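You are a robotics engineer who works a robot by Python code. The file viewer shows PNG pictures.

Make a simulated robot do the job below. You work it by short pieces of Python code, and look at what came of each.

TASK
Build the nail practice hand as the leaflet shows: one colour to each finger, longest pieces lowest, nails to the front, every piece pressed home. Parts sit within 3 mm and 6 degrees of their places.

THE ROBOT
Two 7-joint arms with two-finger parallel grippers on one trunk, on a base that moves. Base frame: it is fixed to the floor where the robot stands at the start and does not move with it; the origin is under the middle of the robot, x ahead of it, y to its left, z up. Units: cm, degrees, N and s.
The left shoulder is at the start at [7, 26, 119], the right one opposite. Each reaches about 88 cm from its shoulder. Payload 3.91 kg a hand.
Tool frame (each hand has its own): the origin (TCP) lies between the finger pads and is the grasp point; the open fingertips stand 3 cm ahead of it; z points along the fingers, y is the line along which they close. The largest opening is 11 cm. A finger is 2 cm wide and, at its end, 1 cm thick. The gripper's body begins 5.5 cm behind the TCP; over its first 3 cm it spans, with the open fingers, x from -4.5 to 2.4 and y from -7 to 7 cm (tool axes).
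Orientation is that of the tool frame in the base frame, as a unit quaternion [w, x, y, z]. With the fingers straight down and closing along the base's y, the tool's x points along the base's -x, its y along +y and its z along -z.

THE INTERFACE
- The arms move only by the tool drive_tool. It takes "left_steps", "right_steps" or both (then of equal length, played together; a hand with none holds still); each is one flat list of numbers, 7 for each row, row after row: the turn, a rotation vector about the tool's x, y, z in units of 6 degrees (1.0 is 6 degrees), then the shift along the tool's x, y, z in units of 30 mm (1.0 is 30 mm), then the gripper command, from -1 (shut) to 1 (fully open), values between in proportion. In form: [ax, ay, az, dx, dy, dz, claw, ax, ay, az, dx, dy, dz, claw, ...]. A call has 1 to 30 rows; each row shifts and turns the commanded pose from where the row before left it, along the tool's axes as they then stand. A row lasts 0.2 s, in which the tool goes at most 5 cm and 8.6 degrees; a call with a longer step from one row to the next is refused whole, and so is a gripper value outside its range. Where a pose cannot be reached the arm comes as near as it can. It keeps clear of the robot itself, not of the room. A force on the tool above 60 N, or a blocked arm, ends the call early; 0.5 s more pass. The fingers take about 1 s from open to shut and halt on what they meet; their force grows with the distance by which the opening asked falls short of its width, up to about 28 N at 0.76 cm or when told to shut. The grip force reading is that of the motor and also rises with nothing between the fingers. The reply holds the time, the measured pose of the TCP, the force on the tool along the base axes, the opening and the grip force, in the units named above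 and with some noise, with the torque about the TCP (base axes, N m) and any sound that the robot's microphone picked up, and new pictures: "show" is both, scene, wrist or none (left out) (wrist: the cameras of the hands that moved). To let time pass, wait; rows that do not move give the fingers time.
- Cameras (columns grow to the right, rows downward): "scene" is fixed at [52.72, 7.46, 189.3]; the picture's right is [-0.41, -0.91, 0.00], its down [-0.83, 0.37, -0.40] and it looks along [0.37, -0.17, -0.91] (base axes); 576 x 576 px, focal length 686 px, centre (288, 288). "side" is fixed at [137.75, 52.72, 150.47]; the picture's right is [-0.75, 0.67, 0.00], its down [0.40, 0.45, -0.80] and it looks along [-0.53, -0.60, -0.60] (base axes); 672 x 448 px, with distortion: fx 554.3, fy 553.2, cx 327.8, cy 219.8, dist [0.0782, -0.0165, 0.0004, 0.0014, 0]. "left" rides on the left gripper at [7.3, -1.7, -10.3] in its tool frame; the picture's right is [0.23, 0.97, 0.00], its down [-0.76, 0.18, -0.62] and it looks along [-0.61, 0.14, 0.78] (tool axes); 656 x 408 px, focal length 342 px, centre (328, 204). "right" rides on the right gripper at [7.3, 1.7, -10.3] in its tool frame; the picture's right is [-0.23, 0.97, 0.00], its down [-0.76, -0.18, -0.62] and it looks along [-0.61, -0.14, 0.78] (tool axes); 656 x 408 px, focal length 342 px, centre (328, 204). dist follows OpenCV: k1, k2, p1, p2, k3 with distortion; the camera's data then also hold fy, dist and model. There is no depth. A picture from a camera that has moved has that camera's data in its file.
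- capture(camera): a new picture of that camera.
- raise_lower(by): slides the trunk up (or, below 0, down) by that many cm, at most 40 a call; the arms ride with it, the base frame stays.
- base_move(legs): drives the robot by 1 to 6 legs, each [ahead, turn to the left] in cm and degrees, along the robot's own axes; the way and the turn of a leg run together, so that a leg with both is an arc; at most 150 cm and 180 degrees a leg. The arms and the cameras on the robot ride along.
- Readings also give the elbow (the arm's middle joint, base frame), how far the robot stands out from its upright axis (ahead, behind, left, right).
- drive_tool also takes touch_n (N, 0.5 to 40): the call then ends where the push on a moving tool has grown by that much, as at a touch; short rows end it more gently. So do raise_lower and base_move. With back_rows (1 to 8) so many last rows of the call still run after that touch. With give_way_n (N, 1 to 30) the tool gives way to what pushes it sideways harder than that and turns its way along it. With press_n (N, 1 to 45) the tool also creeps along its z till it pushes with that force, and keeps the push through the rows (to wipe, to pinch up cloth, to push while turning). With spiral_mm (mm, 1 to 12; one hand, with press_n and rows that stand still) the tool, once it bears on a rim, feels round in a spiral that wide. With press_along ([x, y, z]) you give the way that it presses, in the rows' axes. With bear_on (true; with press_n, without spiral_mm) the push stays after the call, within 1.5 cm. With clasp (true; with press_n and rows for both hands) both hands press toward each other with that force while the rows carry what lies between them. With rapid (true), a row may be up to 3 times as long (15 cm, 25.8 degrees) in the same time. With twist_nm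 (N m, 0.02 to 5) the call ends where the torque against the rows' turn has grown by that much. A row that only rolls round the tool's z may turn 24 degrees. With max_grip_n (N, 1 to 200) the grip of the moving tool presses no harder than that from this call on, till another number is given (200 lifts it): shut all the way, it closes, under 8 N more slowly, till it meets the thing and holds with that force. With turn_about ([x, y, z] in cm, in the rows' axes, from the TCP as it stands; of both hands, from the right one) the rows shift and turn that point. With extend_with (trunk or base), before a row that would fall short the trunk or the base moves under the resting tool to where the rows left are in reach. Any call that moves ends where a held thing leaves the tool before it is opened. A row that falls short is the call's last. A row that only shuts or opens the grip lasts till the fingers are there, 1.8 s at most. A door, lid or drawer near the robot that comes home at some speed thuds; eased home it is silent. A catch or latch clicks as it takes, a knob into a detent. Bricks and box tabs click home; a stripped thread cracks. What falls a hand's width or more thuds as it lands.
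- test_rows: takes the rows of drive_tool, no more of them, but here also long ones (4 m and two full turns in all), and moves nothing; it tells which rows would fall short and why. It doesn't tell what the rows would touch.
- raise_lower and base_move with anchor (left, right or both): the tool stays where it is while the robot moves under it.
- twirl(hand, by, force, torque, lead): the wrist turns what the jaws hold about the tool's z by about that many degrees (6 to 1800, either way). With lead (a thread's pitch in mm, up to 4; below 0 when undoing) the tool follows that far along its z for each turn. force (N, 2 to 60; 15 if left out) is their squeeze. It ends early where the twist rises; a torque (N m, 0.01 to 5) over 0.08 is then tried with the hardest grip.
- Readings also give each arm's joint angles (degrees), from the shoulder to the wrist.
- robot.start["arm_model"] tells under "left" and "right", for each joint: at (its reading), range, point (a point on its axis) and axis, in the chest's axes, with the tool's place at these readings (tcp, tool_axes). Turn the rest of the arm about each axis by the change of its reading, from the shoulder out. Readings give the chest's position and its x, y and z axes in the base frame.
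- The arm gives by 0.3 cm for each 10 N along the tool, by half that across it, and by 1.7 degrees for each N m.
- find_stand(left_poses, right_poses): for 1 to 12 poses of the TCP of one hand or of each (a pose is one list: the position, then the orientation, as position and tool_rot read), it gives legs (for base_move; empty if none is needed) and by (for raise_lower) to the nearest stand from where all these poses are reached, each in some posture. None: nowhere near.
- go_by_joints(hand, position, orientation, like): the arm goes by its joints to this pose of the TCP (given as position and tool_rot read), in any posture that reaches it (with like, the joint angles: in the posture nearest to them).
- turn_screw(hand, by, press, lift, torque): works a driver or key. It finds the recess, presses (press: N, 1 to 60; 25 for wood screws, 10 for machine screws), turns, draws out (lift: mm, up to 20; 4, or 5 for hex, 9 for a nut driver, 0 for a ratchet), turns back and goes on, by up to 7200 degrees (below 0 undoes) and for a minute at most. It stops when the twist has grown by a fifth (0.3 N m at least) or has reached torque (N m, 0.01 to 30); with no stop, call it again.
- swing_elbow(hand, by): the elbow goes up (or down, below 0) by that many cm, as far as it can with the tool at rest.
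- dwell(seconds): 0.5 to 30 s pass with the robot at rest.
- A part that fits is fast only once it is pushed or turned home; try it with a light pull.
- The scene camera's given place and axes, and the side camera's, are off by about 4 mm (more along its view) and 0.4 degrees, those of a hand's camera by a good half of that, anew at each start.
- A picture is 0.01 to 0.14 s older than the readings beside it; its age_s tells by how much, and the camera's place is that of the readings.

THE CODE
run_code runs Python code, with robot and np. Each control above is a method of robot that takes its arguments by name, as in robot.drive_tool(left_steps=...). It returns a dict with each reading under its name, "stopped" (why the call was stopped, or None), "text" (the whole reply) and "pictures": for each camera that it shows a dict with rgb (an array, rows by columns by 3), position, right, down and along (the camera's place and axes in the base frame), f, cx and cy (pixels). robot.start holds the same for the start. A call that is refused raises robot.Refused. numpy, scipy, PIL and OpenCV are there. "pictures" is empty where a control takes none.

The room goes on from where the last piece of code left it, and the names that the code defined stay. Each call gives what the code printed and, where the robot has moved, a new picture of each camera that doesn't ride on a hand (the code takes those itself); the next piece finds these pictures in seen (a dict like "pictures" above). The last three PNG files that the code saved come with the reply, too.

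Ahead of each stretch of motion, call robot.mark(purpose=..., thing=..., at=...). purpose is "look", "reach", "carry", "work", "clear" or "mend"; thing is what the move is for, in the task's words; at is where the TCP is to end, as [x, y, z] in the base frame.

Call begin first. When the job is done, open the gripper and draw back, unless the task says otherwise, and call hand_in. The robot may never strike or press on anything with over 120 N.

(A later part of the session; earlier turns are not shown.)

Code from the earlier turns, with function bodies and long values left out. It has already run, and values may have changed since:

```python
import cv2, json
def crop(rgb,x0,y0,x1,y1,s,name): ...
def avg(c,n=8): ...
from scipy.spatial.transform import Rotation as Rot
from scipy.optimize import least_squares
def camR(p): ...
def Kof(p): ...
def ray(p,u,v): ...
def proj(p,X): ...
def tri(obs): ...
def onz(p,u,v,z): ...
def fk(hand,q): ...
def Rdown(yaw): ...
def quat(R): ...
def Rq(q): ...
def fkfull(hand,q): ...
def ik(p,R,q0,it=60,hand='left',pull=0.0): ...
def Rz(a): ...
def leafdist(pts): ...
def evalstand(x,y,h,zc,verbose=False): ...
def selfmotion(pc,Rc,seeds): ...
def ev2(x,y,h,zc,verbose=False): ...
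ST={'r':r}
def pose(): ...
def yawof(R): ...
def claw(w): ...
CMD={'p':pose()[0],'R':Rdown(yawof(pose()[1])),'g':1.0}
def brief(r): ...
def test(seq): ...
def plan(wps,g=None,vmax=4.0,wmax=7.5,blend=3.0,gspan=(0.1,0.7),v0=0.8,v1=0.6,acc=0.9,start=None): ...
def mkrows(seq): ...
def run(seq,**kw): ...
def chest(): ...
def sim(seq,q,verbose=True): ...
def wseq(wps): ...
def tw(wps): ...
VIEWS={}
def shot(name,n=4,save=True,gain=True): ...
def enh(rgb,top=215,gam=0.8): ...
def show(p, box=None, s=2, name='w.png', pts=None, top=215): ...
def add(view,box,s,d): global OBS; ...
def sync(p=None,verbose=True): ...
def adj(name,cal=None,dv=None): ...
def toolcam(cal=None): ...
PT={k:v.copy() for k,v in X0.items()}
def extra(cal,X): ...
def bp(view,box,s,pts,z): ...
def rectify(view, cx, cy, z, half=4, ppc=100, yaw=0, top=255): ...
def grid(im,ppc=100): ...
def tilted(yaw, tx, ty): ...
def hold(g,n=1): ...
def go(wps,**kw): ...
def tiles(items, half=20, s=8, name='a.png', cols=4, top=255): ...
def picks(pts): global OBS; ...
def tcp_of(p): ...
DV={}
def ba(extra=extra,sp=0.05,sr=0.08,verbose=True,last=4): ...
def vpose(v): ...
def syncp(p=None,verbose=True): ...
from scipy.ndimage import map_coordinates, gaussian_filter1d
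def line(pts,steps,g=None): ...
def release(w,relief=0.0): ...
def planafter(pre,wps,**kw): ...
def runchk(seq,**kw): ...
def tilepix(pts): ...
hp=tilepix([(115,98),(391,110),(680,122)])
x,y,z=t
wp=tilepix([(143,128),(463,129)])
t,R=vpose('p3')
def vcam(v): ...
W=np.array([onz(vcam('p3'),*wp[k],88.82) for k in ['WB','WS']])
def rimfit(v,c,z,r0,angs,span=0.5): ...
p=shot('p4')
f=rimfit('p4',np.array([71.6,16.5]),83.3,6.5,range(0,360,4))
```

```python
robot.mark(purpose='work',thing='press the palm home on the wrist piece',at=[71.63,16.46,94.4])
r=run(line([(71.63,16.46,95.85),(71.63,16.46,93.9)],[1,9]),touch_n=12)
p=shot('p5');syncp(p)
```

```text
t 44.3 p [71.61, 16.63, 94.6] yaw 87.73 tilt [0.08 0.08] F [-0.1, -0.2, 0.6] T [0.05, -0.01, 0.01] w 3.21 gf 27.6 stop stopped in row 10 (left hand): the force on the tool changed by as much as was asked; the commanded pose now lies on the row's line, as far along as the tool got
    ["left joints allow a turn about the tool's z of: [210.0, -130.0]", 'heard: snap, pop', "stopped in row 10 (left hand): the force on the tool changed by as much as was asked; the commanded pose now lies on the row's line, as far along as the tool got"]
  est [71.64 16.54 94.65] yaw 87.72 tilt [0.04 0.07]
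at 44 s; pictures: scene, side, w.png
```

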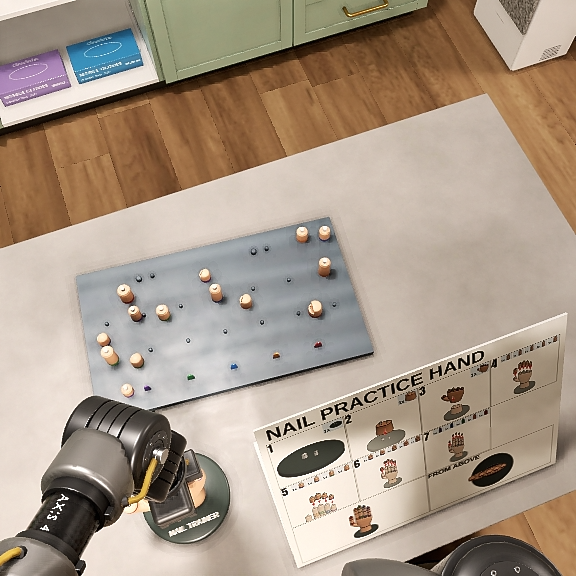

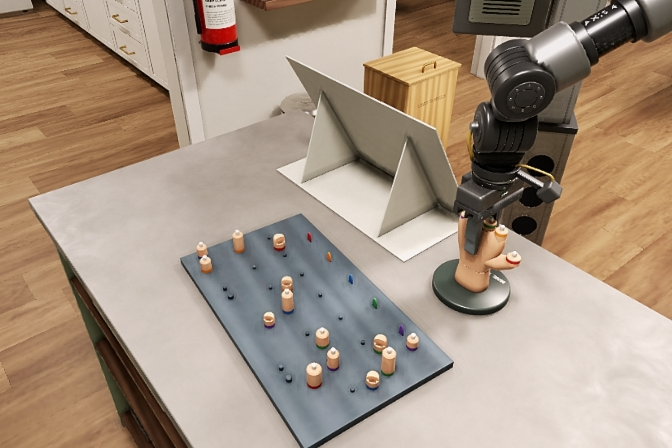

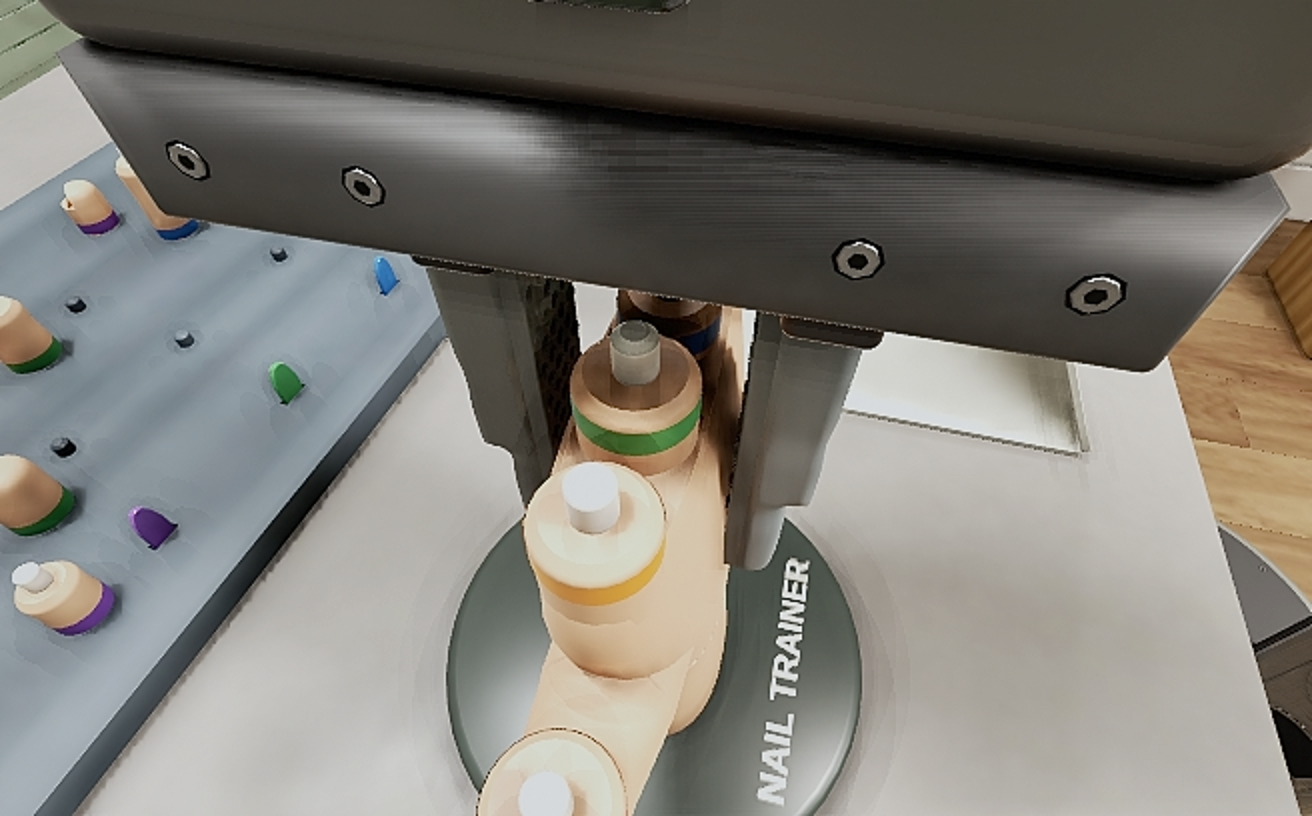

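```python
x,y,z=CMD['p'];print(rimfit('p5',np.array([71.6,16.5]),83.3,6.5,range(0,360,4)))
seq=line([(x,y,z-0.65)],[4]);seq+= [seq[-1]]*2
r=run(seq);cmdz=CMD['p'].copy()
p=shot('p6',save=False);print(tcp_of(p)[0])
D=avg('side',4);crop(D['rgb'],430,200,540,320,8,'a.png')
```

```text
(array([71.63, 16.58,  6.52]), 38, np.float64(0.01067908319937505))
t 45.6 p [71.6, 16.61, 94.59] yaw 87.73 tilt [0.09 0.4 ] F [2.4, 4.1, 17.8] T [0.16, 0.08, -0.04] w 3.21 gf 28.5 stop None
    ["left joints allow a turn about the tool's z of: [210.0, -130.0]"]
[71.63 16.51 94.65]
at 46 s; pictures: scene, side, a.png
```

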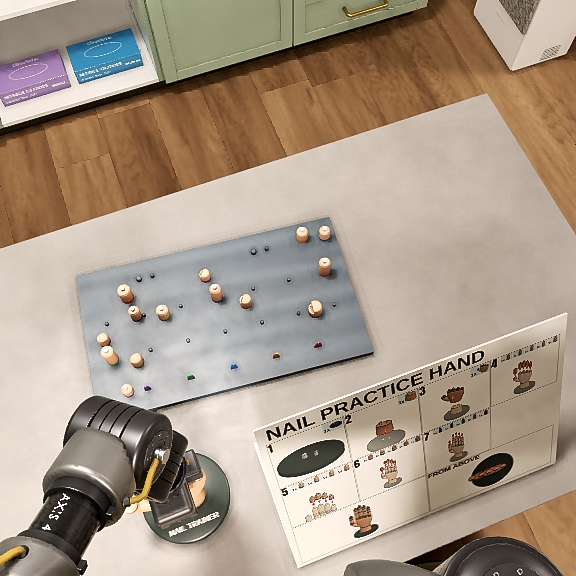

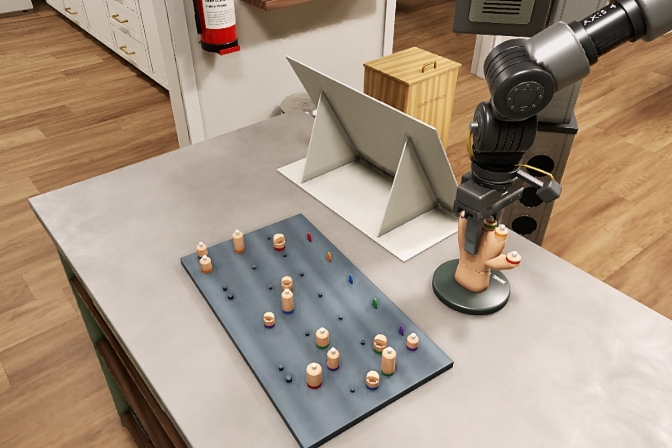

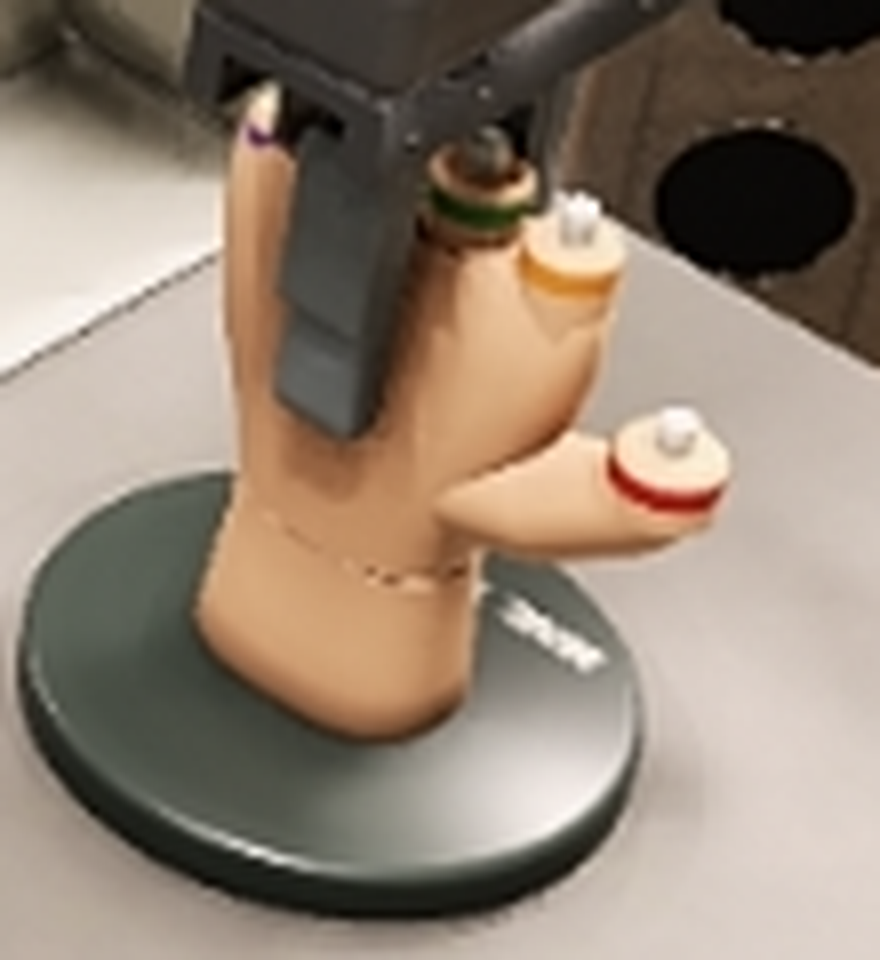

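```python
robot.mark(purpose='work',thing='try the palm with a light pull',at=[71.63,16.5,94.85])
CMD['p']=cmdz.copy();x,y,z=cmdz
seq=line([(x,y,z+0.6),(x,y,z+0.65+0.2)],[2,3]);seq+= [seq[-1]]*4
r=run(seq);cmdz=CMD['p'].copy()
p=shot('p7',save=False);print(tcp_of(p)[0])
D2=avg('side',4)
im=np.hstack([D['rgb'][240:320,430:530],D2['rgb'][240:320,430:530]]);crop(im,0,0,200,80,8,'a.png')
def flow(a,b,box):
    x0,y0,x1,y1=box;A=cv2.cvtColor(a,cv2.COLOR_RGB2GRAY).astype(np.float32);B=cv2.cvtColor(b,cv2.COLOR_RGB2GRAY).astype(np.float32)
    w=np.eye(2,3,dtype=np.float32)
    cc,w=cv2.findTransformECC(A[y0:y1,x0:x1],B[y0:y1,x0:x1],w,cv2.MOTION_TRANSLATION,(3,100,1e-6),None,3);return w[:,2],round(cc,3)
print('thumb',flow(D['rgb'],D2['rgb'],(500,248,526,270)),'base',flow(D['rgb'],D2['rgb'],(430,294,515,318)),'wrist foot',flow(D['rgb'],D2['rgb'],(452,280,492,296)))
print([l for l in r['text'].split('\n') if 'mean' in l])
```

```text
t 47.5 p [71.62, 16.63, 94.8] yaw 87.73 tilt [0.   0.16] F [0.4, 1.0, -1.9] T [0.1, 0.01, -0.01] w 3.21 gf 28.5 stop None
    ["left joints allow a turn about the tool's z of: [210.0, -130.0]"]
[71.68 16.59 94.83]
thumb (array([-0.06, -0.53], dtype=float32), 0.991) base (array([-0.01,  0.  ], dtype=float32), 1.0) wrist foot (array([ 0.11, -0.18], dtype=float32), 0.988)
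['left_mean force: [0.26, 1.17, -2.61]', 'right_mean force: [0.22, -0.46, -0.07]']
at 48 s; pictures: scene, side, a.png
```

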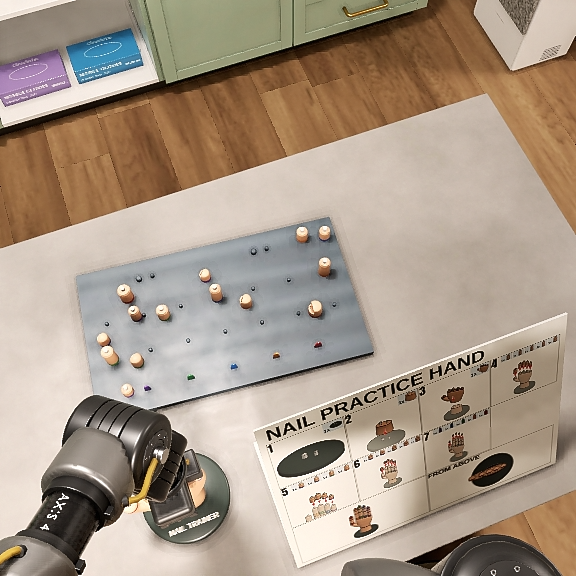

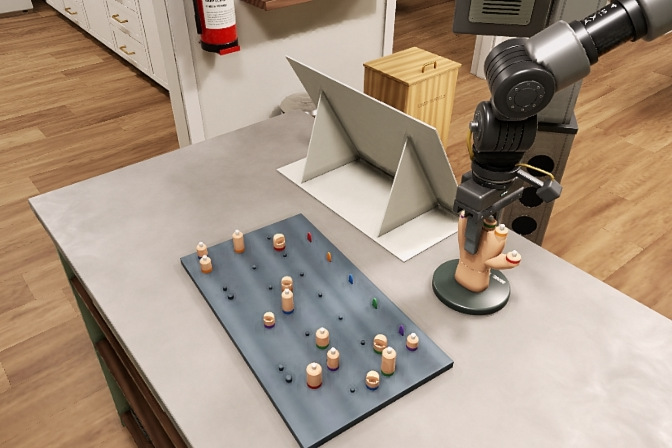

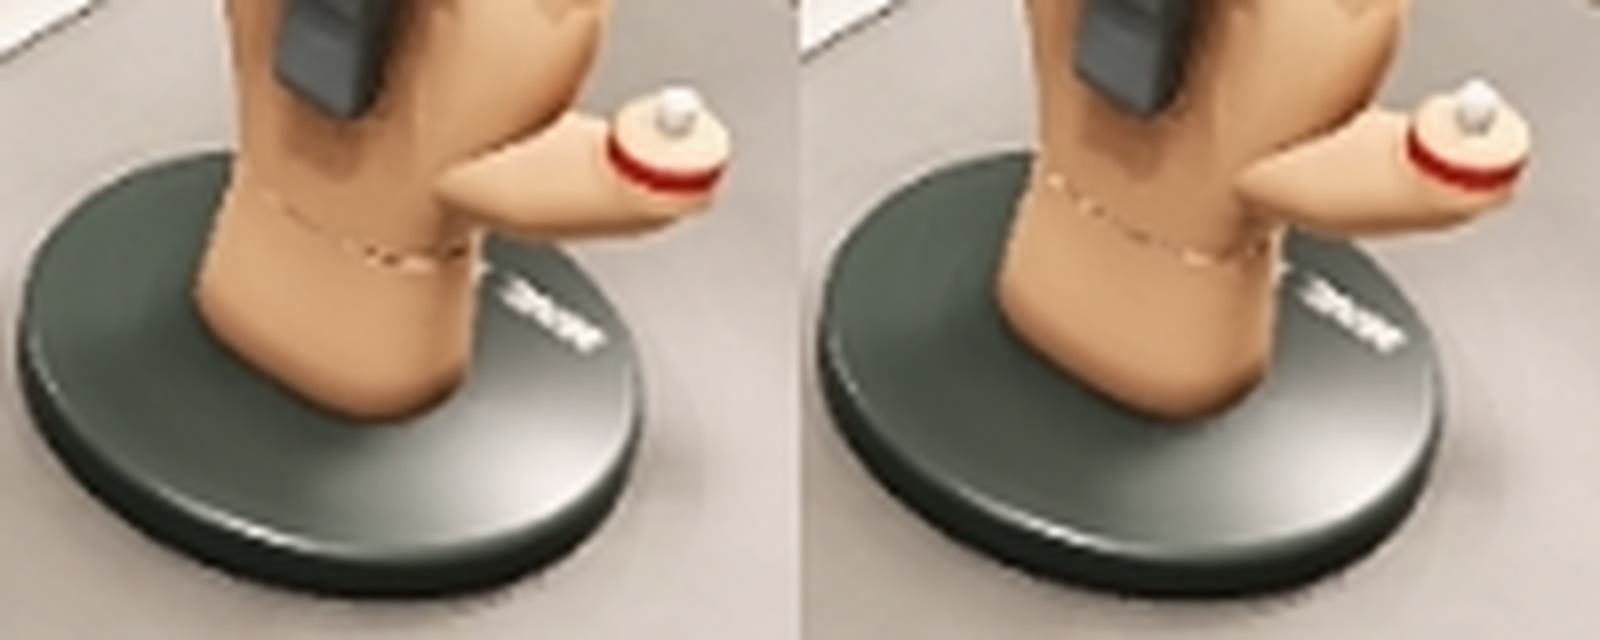

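```python
robot.mark(purpose='mend',thing='loose joint under the palm',at=[71.65,16.57,95.15])
x,y,z=cmdz
seq=line([(x,y+0.03,z+0.33)],[2]);seq+= [seq[-1]]*3
r=run(seq);cmdz=CMD['p'].copy()
p=shot('p8',save=False);print(tcp_of(p)[0])
D3=avg('side',4)
im=np.hstack([D['rgb'][240:320,430:530],D3['rgb'][240:320,430:530]]);crop(im,0,0,200,80,8,'a.png')
print('thumb',flow(D['rgb'],D3['rgb'],(500,248,526,270)),'base',flow(D['rgb'],D3['rgb'],(430,294,515,318)),'wrist foot',flow(D['rgb'],D3['rgb'],(452,282,486,296)))
print([l for l in r['text'].split('\n') if 'mean' in l])
```

```text
t 48.6 p [71.54, 16.68, 95.07] yaw 87.73 tilt [0. 0.] F [-0.2, 0.0, -1.8] T [0.01, 0.02, 0.02] w 3.21 gf 28.0 stop None
    ["left joints allow a turn about the tool's z of: [210.0, -130.0]"]
[71.57 16.61 95.06]
thumb (array([ 0.91, -1.92], dtype=float32), 0.986) base (array([0.02, 0.01], dtype=float32), 1.0) wrist foot (array([ 1.68, -0.78], dtype=float32), 0.988)
['left_mean force: [0.08, -0.25, -2.68]', 'right_mean force: [-0.08, 0.04, 0.17]']
at 49 s; pictures: scene, side, a.png
```

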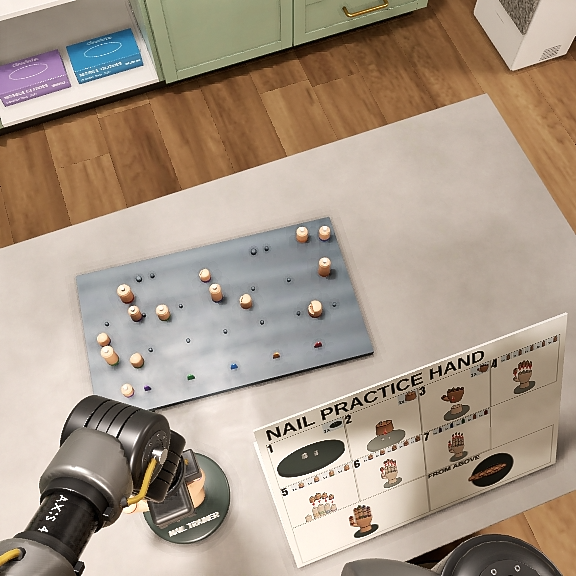

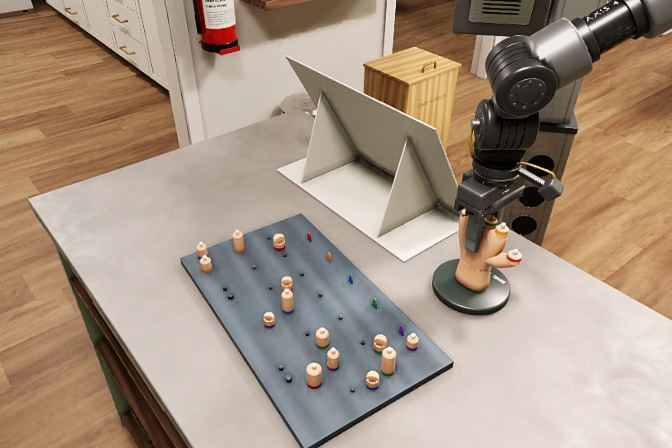

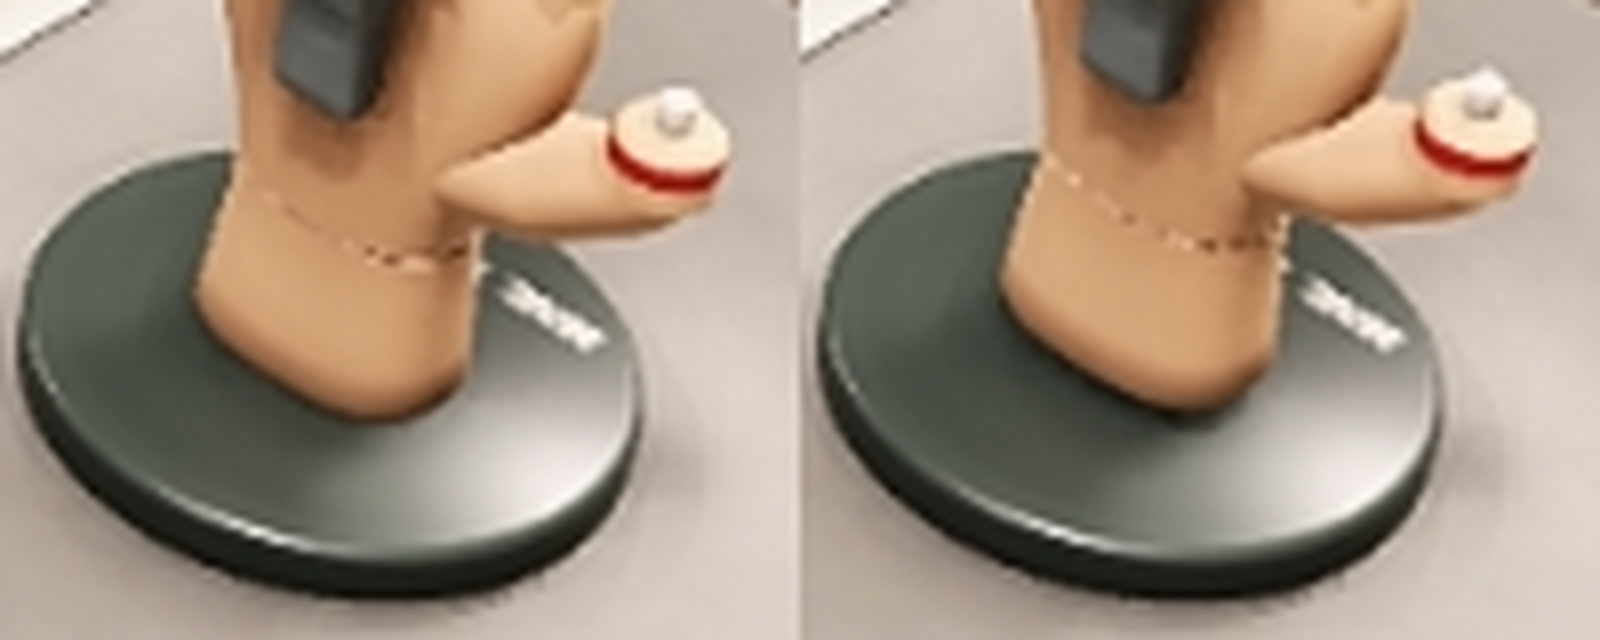

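```python
for v in ['p4','p5','p6','p7','p8']:
    f=rimfit(v,np.array([71.6,16.5]),83.3,6.5,range(0,360,4));print(v,vpose(v)[0][:2]-f[0][:2],vpose(v)[0][2])
def meanF(r):
    return [l for l in r['text'].split('\n') if l.startswith('left_mean') or l.startswith('heard')]
robot.mark(purpose='mend',thing='press the wrist piece home on the base again',at=[71.64,16.54,94.6])
x,y,z=cmdz
seq=line([(x,y-0.03,z-0.53-0.12)],[4]);seq+= [seq[-1]]*3
r=run(seq);cmdz=CMD['p'].copy();print(meanF(r))
```

```text
p4 [-0.03 -0.1 ] 96.11024245848932
p5 [ 0.   -0.04] 94.651038572295
p6 [-0.01 -0.03] 94.65323060325845
p7 [-0.02 -0.04] 94.82979051276081
p8 [0.   0.02] 95.06365761520428
t 50.1 p [71.5, 16.56, 94.63] yaw 87.89 tilt [ 0.16 -0.  ] F [1.2, 1.0, 3.1] T [0.01, -0.07, 0.04] w 3.21 gf 28.1 stop None
    ["left joints allow a turn about the tool's z of: [210.0, -130.0]"]
['left_mean force: [1.4, 1.26, 3.82]']
at 50 s; pictures: scene, side
```

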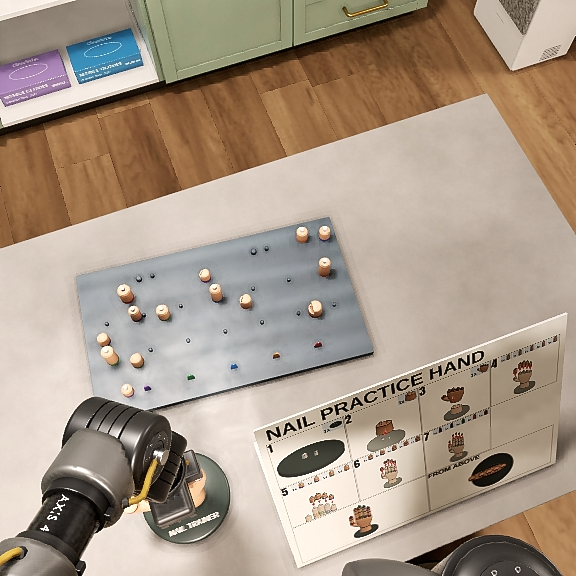

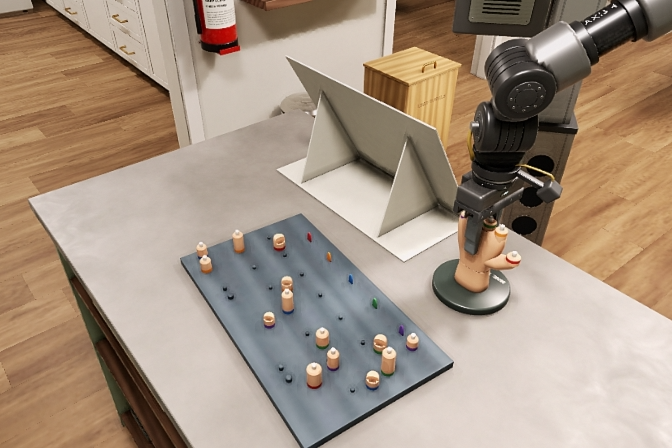

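```python
F=np.array(r['left_mean force'])
for i in range(4):
    x,y,z=CMD['p']
    d=np.clip(F[:2]*0.015,-0.04,0.04)+0.012
    seq=line([(x+d[0],y+d[1],z-0.13)],[1]);seq+= [seq[-1]]*2
    r=run(seq);print(meanF(r));F=np.array(r['left_mean force'])
    if 'heard' in r['text']: break
cmdz=CMD['p'].copy()
```

```text
t 50.8 p [71.53, 16.58, 94.62] yaw 87.89 tilt [ 0.08 -0.08] F [0.4, 2.2, 9.0] T [-0.01, 0.07, 0.02] w 3.21 gf 27.5 stop None
    ["left joints allow a turn about the tool's z of: [210.0, -130.0]"]
['left_mean force: [0.98, 1.27, 7.55]']
t 51.5 p [71.53, 16.57, 94.61] yaw 87.73 tilt [0. 0.] F [0.7, 0.9, 11.3] T [0.05, 0.05, 0.03] w 3.21 gf 28.4 stop None
    ["left joints allow a turn about the tool's z of: [210.0, -130.0]"]
['left_mean force: [0.97, 1.57, 11.97]']
t 52.2 p [71.54, 16.58, 94.61] yaw 87.73 tilt [0. 0.] F [0.2, 1.0, 13.6] T [0.04, 0.05, 0.05] w 3.21 gf 27.6 stop None
    ["left joints allow a turn about the tool's z of: [210.0, -130.0]"]
['left_mean force: [0.11, 0.18, 14.01]']
t 52.9 p [71.54, 16.58, 94.61] yaw 87.73 tilt [0.08 0.08] F [-0.6, 0.2, 16.3] T [0.02, 0.05, 0.04] w 3.19 gf 28.1 stop None
    ["left joints allow a turn about the tool's z of: [210.0, -130.0]"]
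['left_mean force: [0.85, -0.42, 17.27]']
at 53 s; pictures: scene, side
```

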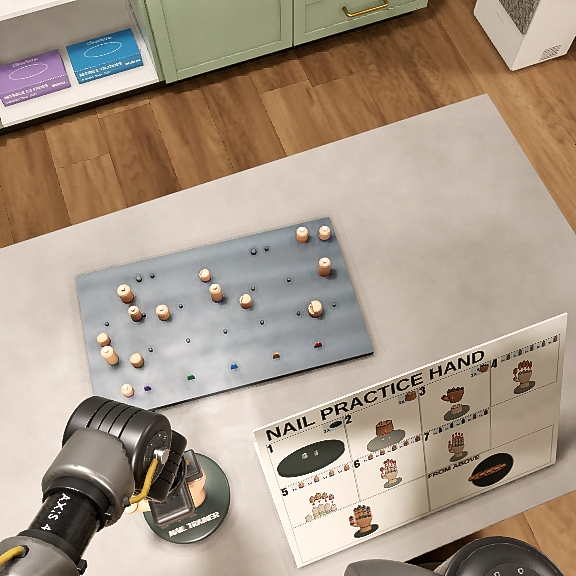

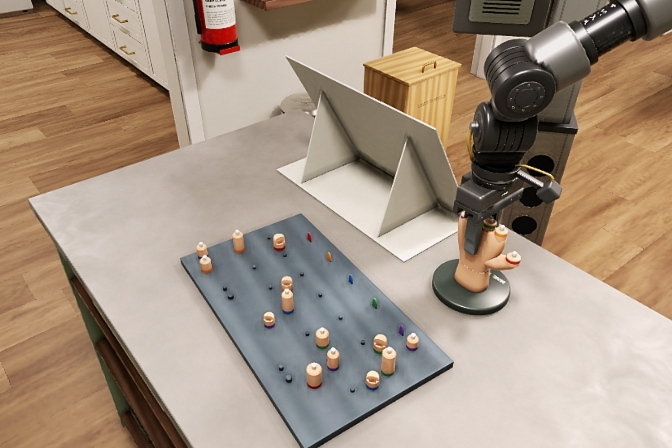

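```python
# commanded pose lies about 0.62 cm under the seat; seat centre is about 0.06 cm back from the commanded x,y
x,y,z=cmdz;zs=z+0.62;x-=0.03;y-=0.05
robot.mark(purpose='mend',thing='seat the wrist piece on the base afresh',at=[71.6,16.55,94.6])
seq=line([(x,y,zs),(x,y,zs+2.0),(x,y,zs+1.5)],[2,4,2])
r=run(seq)
p=shot('p9',save=False)
f=rimfit('p9',np.array([71.6,16.5]),83.3,6.5,range(0,360,4));print(vpose('p9')[0][:2]-f[0][:2],vpose('p9')[0][2])
D3=avg('side',4);crop(D3['rgb'],430,230,530,320,8,'a.png')
```

```text
t 55.1 p [71.71, 16.6, 95.95] yaw 87.73 tilt [0. 0.] F [0.4, -0.3, -3.0] T [-0.05, 0.01, -0.01] w 3.19 gf 28.2 stop None
    ["left joints allow a turn about the tool's z of: [210.0, -130.0]"]
[ 0.12 -0.01] 96.01870794427563
at 55 s; pictures: scene, side, a.png
```

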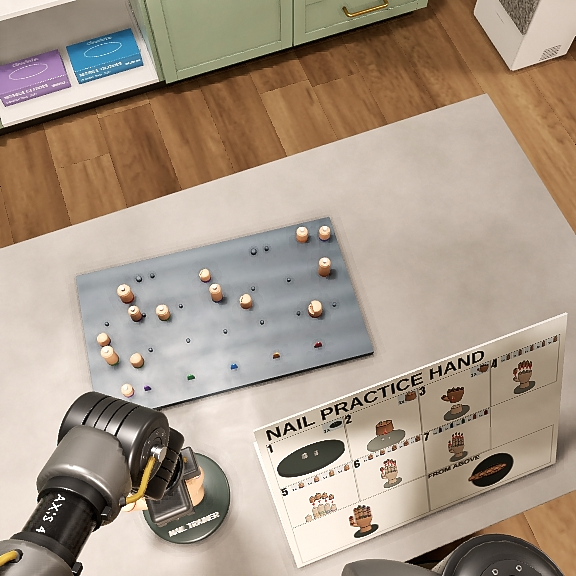

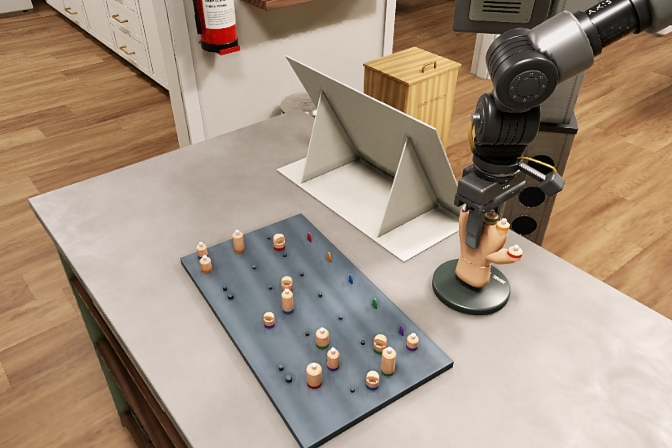

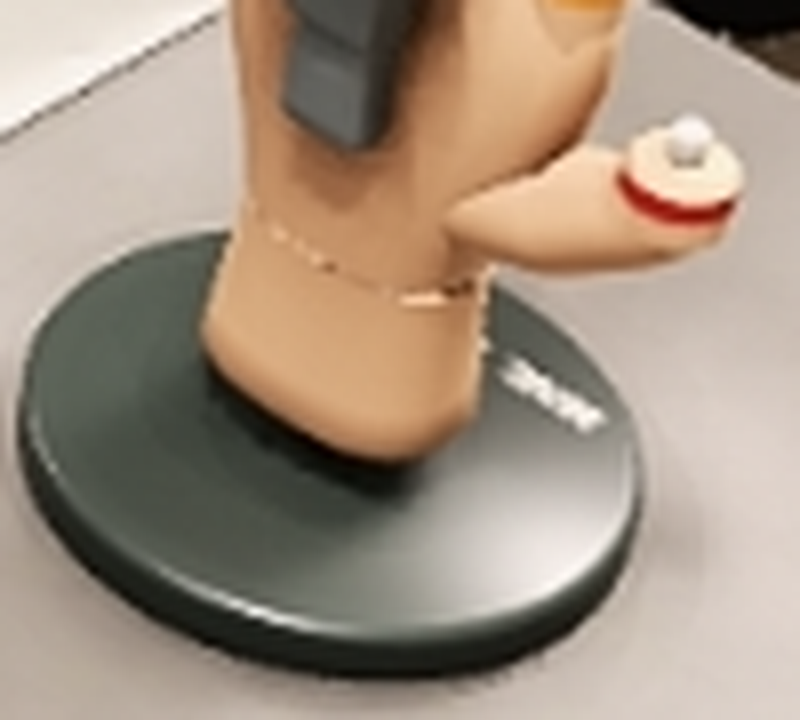

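```python
x,y,z=CMD['p'];zs=z-(96.02-94.65)
seq=line([(x-0.10,y-0.04,z-0.15),(x-0.10,y-0.04,zs+0.2),(x-0.09,y-0.03,zs-0.18)],[1,4,3]);seq+=[seq[-1]]*2
r=run(seq);print(meanF(r));cmdz=CMD['p'].copy()
```

```text
t 57.2 p [71.59, 16.4, 94.62] yaw 87.73 tilt [0.   0.16] F [0.5, 1.9, 1.9] T [0.05, -0.04, 0.0] w 3.19 gf 28.0 stop None
    ["left joints allow a turn about the tool's z of: [210.0, -130.0]"]
['left_mean force: [0.74, 1.87, 2.68]']
at 57 s; pictures: scene, side
```

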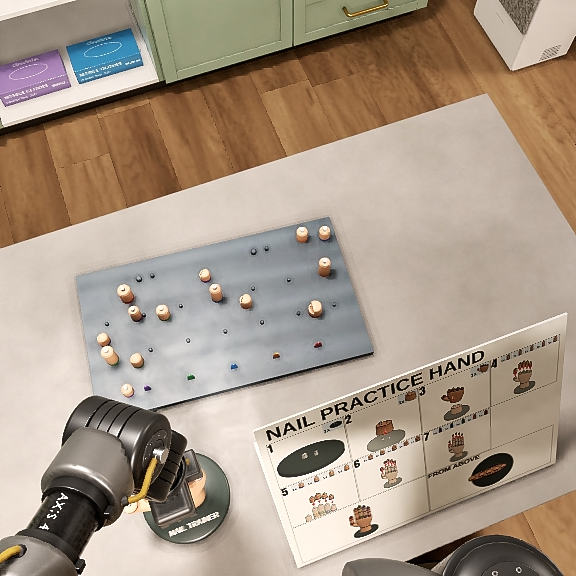

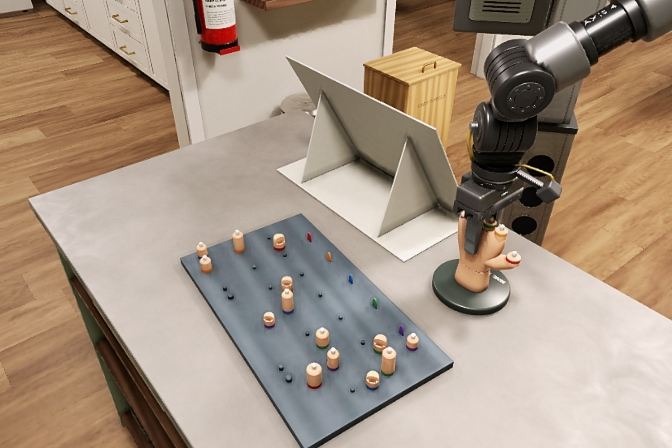

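```python
F=np.array(r['left_mean force'])
for i in range(4):
    x,y,z=CMD['p']
    d=np.clip(F[:2]*0.02,-0.05,0.05)+0.01
    seq=line([(x+d[0],y+d[1],z-0.13)],[1]);seq+= [seq[-1]]*2
    r=run(seq);print(meanF(r));F=np.array(r['left_mean force'])
    if 'heard' in r['text']: break
cmdz=CMD['p'].copy()
```

```text
t 57.9 p [71.59, 16.42, 94.62] yaw 87.73 tilt [0.08 0.08] F [-0.1, 0.9, 6.4] T [0.05, -0.02, 0.01] w 3.19 gf 27.8 stop None
    ["left joints allow a turn about the tool's z of: [210.0, -130.0]"]
['left_mean force: [0.69, 1.6, 5.75]']
t 58.6 p [71.59, 16.42, 94.62] yaw 87.73 tilt [0.08 0.08] F [1.1, 0.9, 9.8] T [0.04, 0.03, -0.02] w 3.19 gf 28.4 stop None
    ["left joints allow a turn about the tool's z of: [210.0, -130.0]"]
['left_mean force: [1.15, 1.9, 9.27]']
t 59.3 p [71.59, 16.43, 94.61] yaw 87.73 tilt [ 0.08 -0.08] F [-0.2, 0.4, 11.8] T [0.06, 0.02, 0.02] w 3.19 gf 28.1 stop None
    ["left joints allow a turn about the tool's z of: [210.0, -130.0]"]
['left_mean force: [0.88, 0.16, 11.56]']
t 60.0 p [71.59, 16.43, 94.61] yaw 87.73 tilt [ 0.08 -0.08] F [0.4, 0.8, 14.5] T [0.05, 0.04, 0.05] w 3.19 gf 27.5 stop None
    ["left joints allow a turn about the tool's z of: [210.0, -130.0]"]
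['left_mean force: [1.11, 0.3, 14.19]']
at 60 s; pictures: scene, side
```

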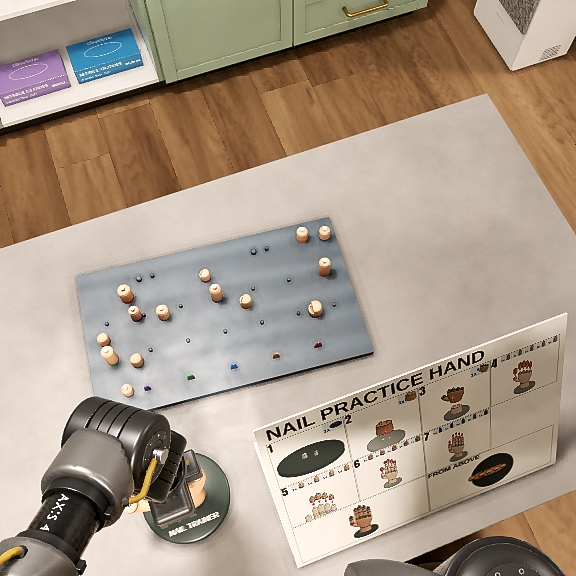

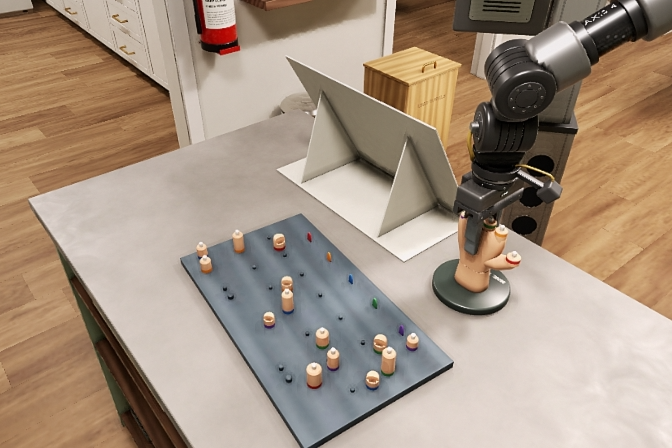

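```python
for i in range(2):
    x,y,z=CMD['p']
    d=np.clip(F[:2]*0.02,-0.05,0.05)+0.02
    seq=line([(x+d[0],y+d[1],z-0.3)],[2]);seq+= [seq[-1]]*2
    r=run(seq);print(meanF(r));F=np.array(r['left_mean force'])
    if 'heard' in r['text']: break
cmdz=CMD['p'].copy()
p=shot('p10')
f=rimfit('p10',np.array([71.6,16.5]),83.3,6.5,range(0,360,4));print(vpose('p10')[0][:2]-f[0][:2],vpose('p10')[0][2],f)
D3=avg('side',6);crop(D3['rgb'],430,230,530,320,10,'a.png')
```

```text
t 60.9 p [71.58, 16.42, 94.61] yaw 87.73 tilt [0.17 0.32] F [2.1, 2.2, 25.0] T [0.11, 0.06, 0.02] w 3.19 gf 27.8 stop None
    ["left joints allow a turn about the tool's z of: [210.0, -130.0]"]
['left_mean force: [2.31, 1.92, 24.66]']
t 61.8 p [71.58, 16.41, 94.6] yaw 87.73 tilt [0.25 0.4 ] F [1.3, 1.1, 33.4] T [0.19, 0.08, 0.01] w 3.19 gf 27.5 stop None
    ["left joints allow a turn about the tool's z of: [210.0, -130.0]"]
['left_mean force: [1.07, 0.41, 32.85]']
[-0.01 -0.05] 94.68078260503083 (array([71.65, 16.49,  6.53]), 37, np.float64(0.00838426409408255))
at 62 s; pictures: scene, side, w.png, a.png
```

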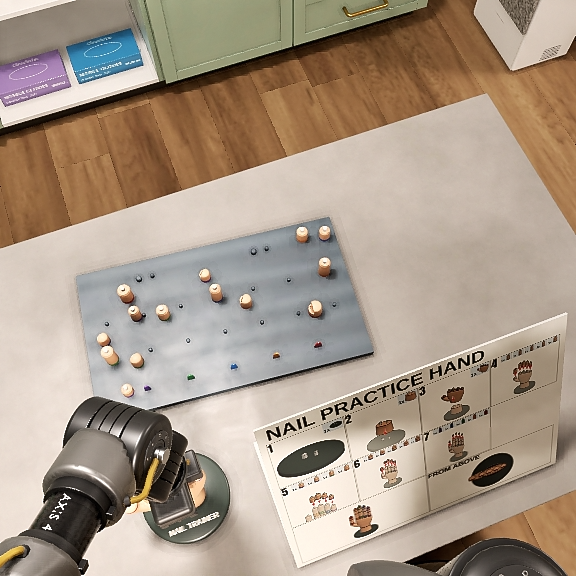

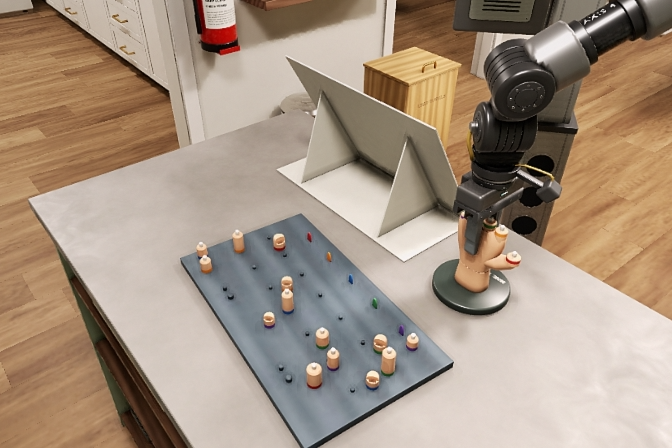

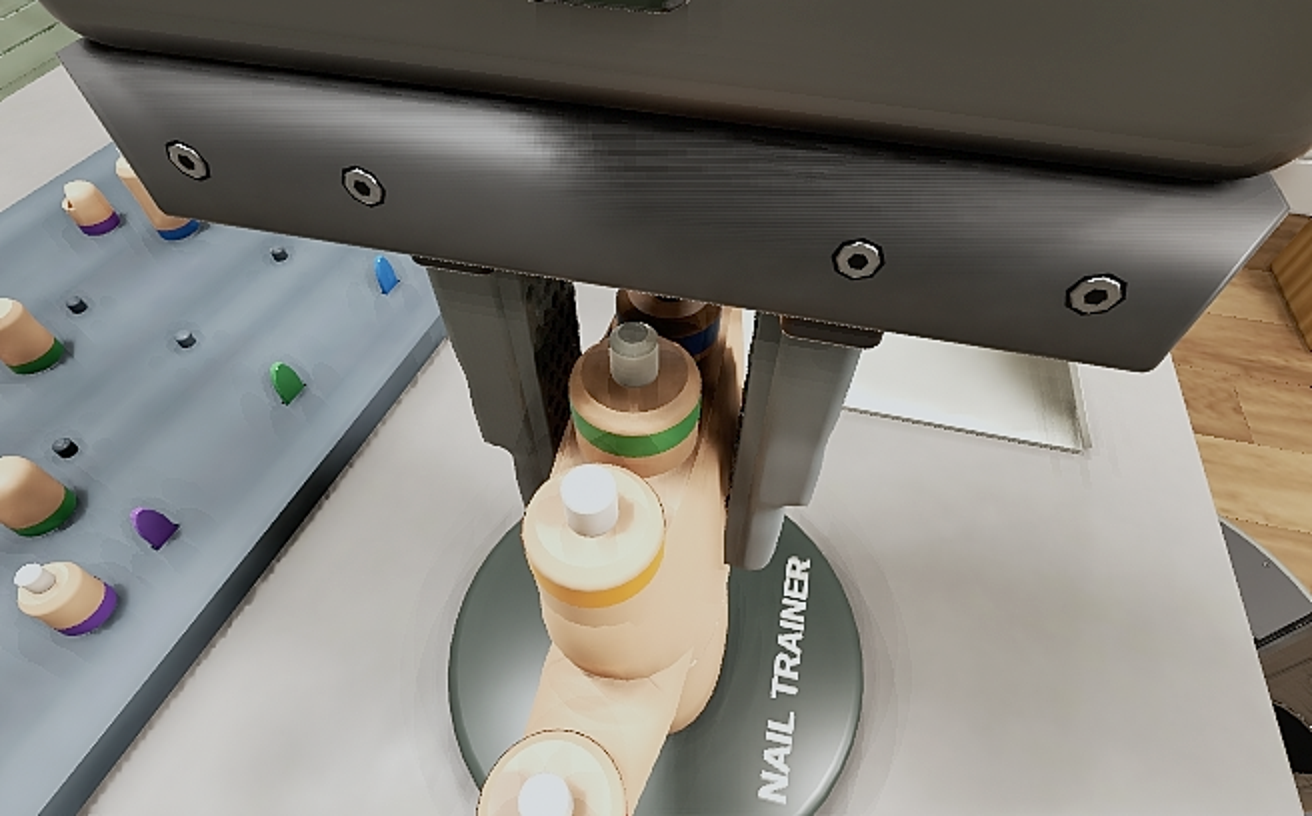

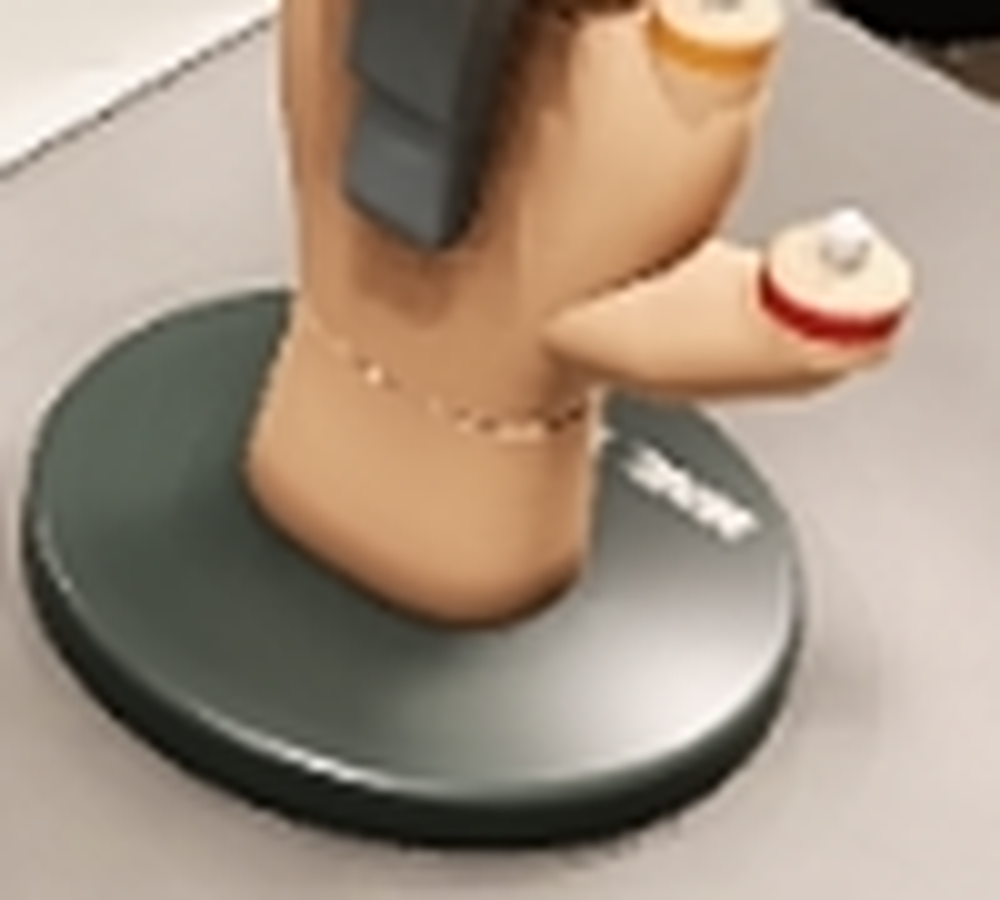

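```python
MY=87.8  # yaw of the model's finger row
ex=np.array([np.cos(np.radians(MY-90)),np.sin(np.radians(MY-90)),0]);ey=np.array([-ex[1],ex[0],0])
def Rlean(yaw,th): return Rot.from_rotvec(-ey*np.radians(th)).as_matrix()@Rdown(yaw)
def plan5(W,g=None,vmax=3.5,wmax=7.5,blend=3.0,gspan=(0.1,0.7),v0=0.8,v1=0.6,acc=0.9,g0=None):
    W=np.array(W,float);k3=vmax/wmax
    def ln(d): return max(np.linalg.norm(d[:3]),np.linalg.norm(d[3:])*k3,1e-6)
    pts=[W[0]]
    for i in range(1,len(W)-1):
        a,b,c=W[i-1],W[i],W[i+1]; la,lc=ln(b-a),ln(c-b)
        bl=blend[i-1] if np.ndim(blend) else blend
        ra=min(bl,la*(0.9 if i==1 else 0.5));rc=min(bl,lc*(0.9 if i==len(W)-2 else 0.5))
        A=b+(a-b)*ra/la;C=b+(c-b)*rc/lc
        for t in np.linspace(0,1,12): pts.append((1-t)**2*A+2*t*(1-t)*b+t*t*C)
    pts.append(W[-1]);pts=np.array(pts)
    s=np.r_[0,np.cumsum([ln(d) for d in np.diff(pts,axis=0)])];Ltot=s[-1];n=1
    while True:
        v=np.minimum(vmax,np.minimum(v0+acc*np.arange(n),v1+acc*np.arange(n)[::-1]))
        if v.sum()>=Ltot: break
        n+=1
    ss=np.cumsum(v)*Ltot/v.sum();g0=CMD['g'] if g0 is None else g0;g1=g0 if g is None else claw(g);seq=[]
    for k,x in enumerate(ss):
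        w=np.array([np.interp(x,s,pts[:,j]) for j in range(5)])
        f=np.clip(((k+1)/n-gspan[0])/(gspan[1]-gspan[0]),0,1)
        seq.append((w[:3],Rlean(w[3],w[4]),g0+(g1-g0)*f,w[3]))
    return seq
Rg=Rlean(357.8,58);print(Rg)
Cw=np.array([71.63,16.42,85.9]);Tg=Cw-Rg[:,2]*2.0;Tp=Tg-Rg[:,2]*6;print(Tg,Tp)
x,y,z=cmdz;print(cmdz)
CMD['p']=np.array([71.63+0.12,16.43+0.17,94.62-1.18])
for W in ([(71.63,16.43,94.6,447.8,0),(71.63,16.43,102.6,447.8,0),(65,19,102.6,415,8),(61,19,96,375,35),(*Tp,357.8,58)],
          [(71.63,16.43,94.6,447.8,0),(71.63,16.43,102.6,447.8,0),(65,21,102.6,415,5),(61,21,95,375,30),(*Tp,357.8,58)]):
    s=plan5(W,g=8.2,blend=[1.5,5,6],g0=claw(4.6),gspan=(0.3,0.9))
    test(s+[(Tg,Rg,0.5,357.8)])
    sim(s,ST['r']['left_joint angles'])
```

```text
[[ 0.53 -0.04  0.85]
 [-0.02 -1.   -0.03]
 [ 0.85  0.   -0.53]]
[69.94 16.49 86.96] [64.85 16.68 90.14]
[71.83 16.81 93.46]
22 left hand would fall short: row 13, 14, 15, 16, 17, 18, 19, 20, 21, 22 (row 13: joint 2, 3 at its end (1 is at the shoulder); short by 0.4 cm and 2.0 degrees; another posture of the arm reaches the last pose; with extend_with the robot looks for a place from which the rows are in reach)
0 [71.63 16.43 95.36] 448 [  78.  131. -113.  122.  -58.   -9.   40.] 0.0 elb [ 57.04  29.76 134.5 ] 14.0
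2 [71.63 16.43 99.44] 448 [  73.  134. -104.  126.  -62.   -5.   42.] 0.0 elb [ 55.89  29.76 137.11] 16.2
4 [ 69.86  17.12 102.6 ] 439 [ 71. 140. -98. 131. -64.  -3.  33.] 0.0 elb [ 52.23  30.24 139.21] 18.8
6 [ 67.06  18.2  102.6 ] 425 [  73.  147. -101.  135.  -61.   -7.   15.] 0.0 elb [ 47.44  30.92 138.94] 20.2
8 [ 64.8   18.92 101.92] 412 [  64.  147. -112.  137.  -40.  -13.   -6.] 2.4 elb [ 47.99  29.77 142.93] 19.9
10 [ 63.49  19.   100.11] 400 [  57.  147. -132.  138.   -8.  -21.  -32.] 0.5 elb [ 48.25  28.57 145.98] 22.1
12 [62.31 19.   98.17] 388 [  62.  147. -147.  138.   12.  -25.  -61.] 1.5 elb [ 46.76  29.8  143.06] 22.9
14 [61.67 18.8  96.04] 377 [  74.  147. -147.  138.   21.  -25.  -90.] 12.5 elb [ 45.67  31.39 136.79] 18.2
16 [62.72 17.96 93.38] 367 [  87.  147. -147.  141.   34.  -20. -121.] 25.2 elb [ 45.38  31.85 130.03] 13.8
18 [64.28 17.03 91.01] 360 [  96.  147. -147.  144.   44.   -6. -148.] 37.6 elb [ 45.7   31.42 125.09] 11.8
20 [64.85 16.68 90.14] 358 [  99.  147. -147.  144.   46.    3. -156.] 42.1 elb [ 45.89  31.16 123.62] 11.2
22 left hand would fall short: row 14, 15, 16, 17, 18, 19, 20, 21, 22 (row 14: joint 2, 3 at its end (1 is at the shoulder); short by 1.4 cm and 7.0 degrees; another posture of the arm reaches the last pose; with extend_with the robot looks for a place from which the rows are in reach)
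0 [71.63 16.43 95.37] 448 [  78.  131. -113.  122.  -58.   -9.   40.] 0.0 elb [ 57.03  29.76 134.51] 14.0
2 [71.63 16.43 99.52] 448 [  73.  134. -103.  126.  -63.   -5.   42.] 0.0 elb [ 55.86  29.76 137.16] 16.2
4 [ 69.75  17.73 102.6 ] 438 [ 71. 140. -99. 130. -64.  -2.  31.] 0.0 elb [ 52.05  30.25 139.34] 19.2
6 [ 66.86  19.72 102.59] 424 [  72.  147. -102.  132.  -61.   -5.   11.] 0.2 elb [ 47.46  30.79 139.47] 21.1
8 [ 64.61  20.91 101.61] 410 [  62.  147. -114.  133.  -39.   -9.  -10.] 2.1 elb [ 48.17  29.47 143.76] 21.2
10 [63.3  21.   99.38] 398 [  57.  147. -132.  134.  -11.  -17.  -33.] 0.4 elb [ 48.23  28.63 145.86] 23.1
12 [62.08 21.   97.05] 386 [  62.  147. -147.  134.    9.  -21.  -60.] 0.3 elb [ 46.81  29.74 143.25] 24.3
14 [61.7  20.43 94.72] 375 [  74.  147. -147.  134.   17.  -23.  -87.] 10.9 elb [ 45.7   31.36 136.97] 19.3
16 [62.96 18.8  92.53] 366 [  86.  147. -147.  138.   32.  -21. -118.] 23.3 elb [ 45.37  31.85 130.24] 14.0
18 [64.34 17.25 90.78] 360 [  96.  147. -147.  143.   43.   -7. -146.] 36.7 elb [ 45.69  31.43 125.2 ] 11.7
20 [64.85 16.68 90.14] 358 [  99.  147. -147.  144.   46.    3. -156.] 42.1 elb [ 45.89  31.16 123.62] 11.2
at 62 s; pictures: scene, side
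```

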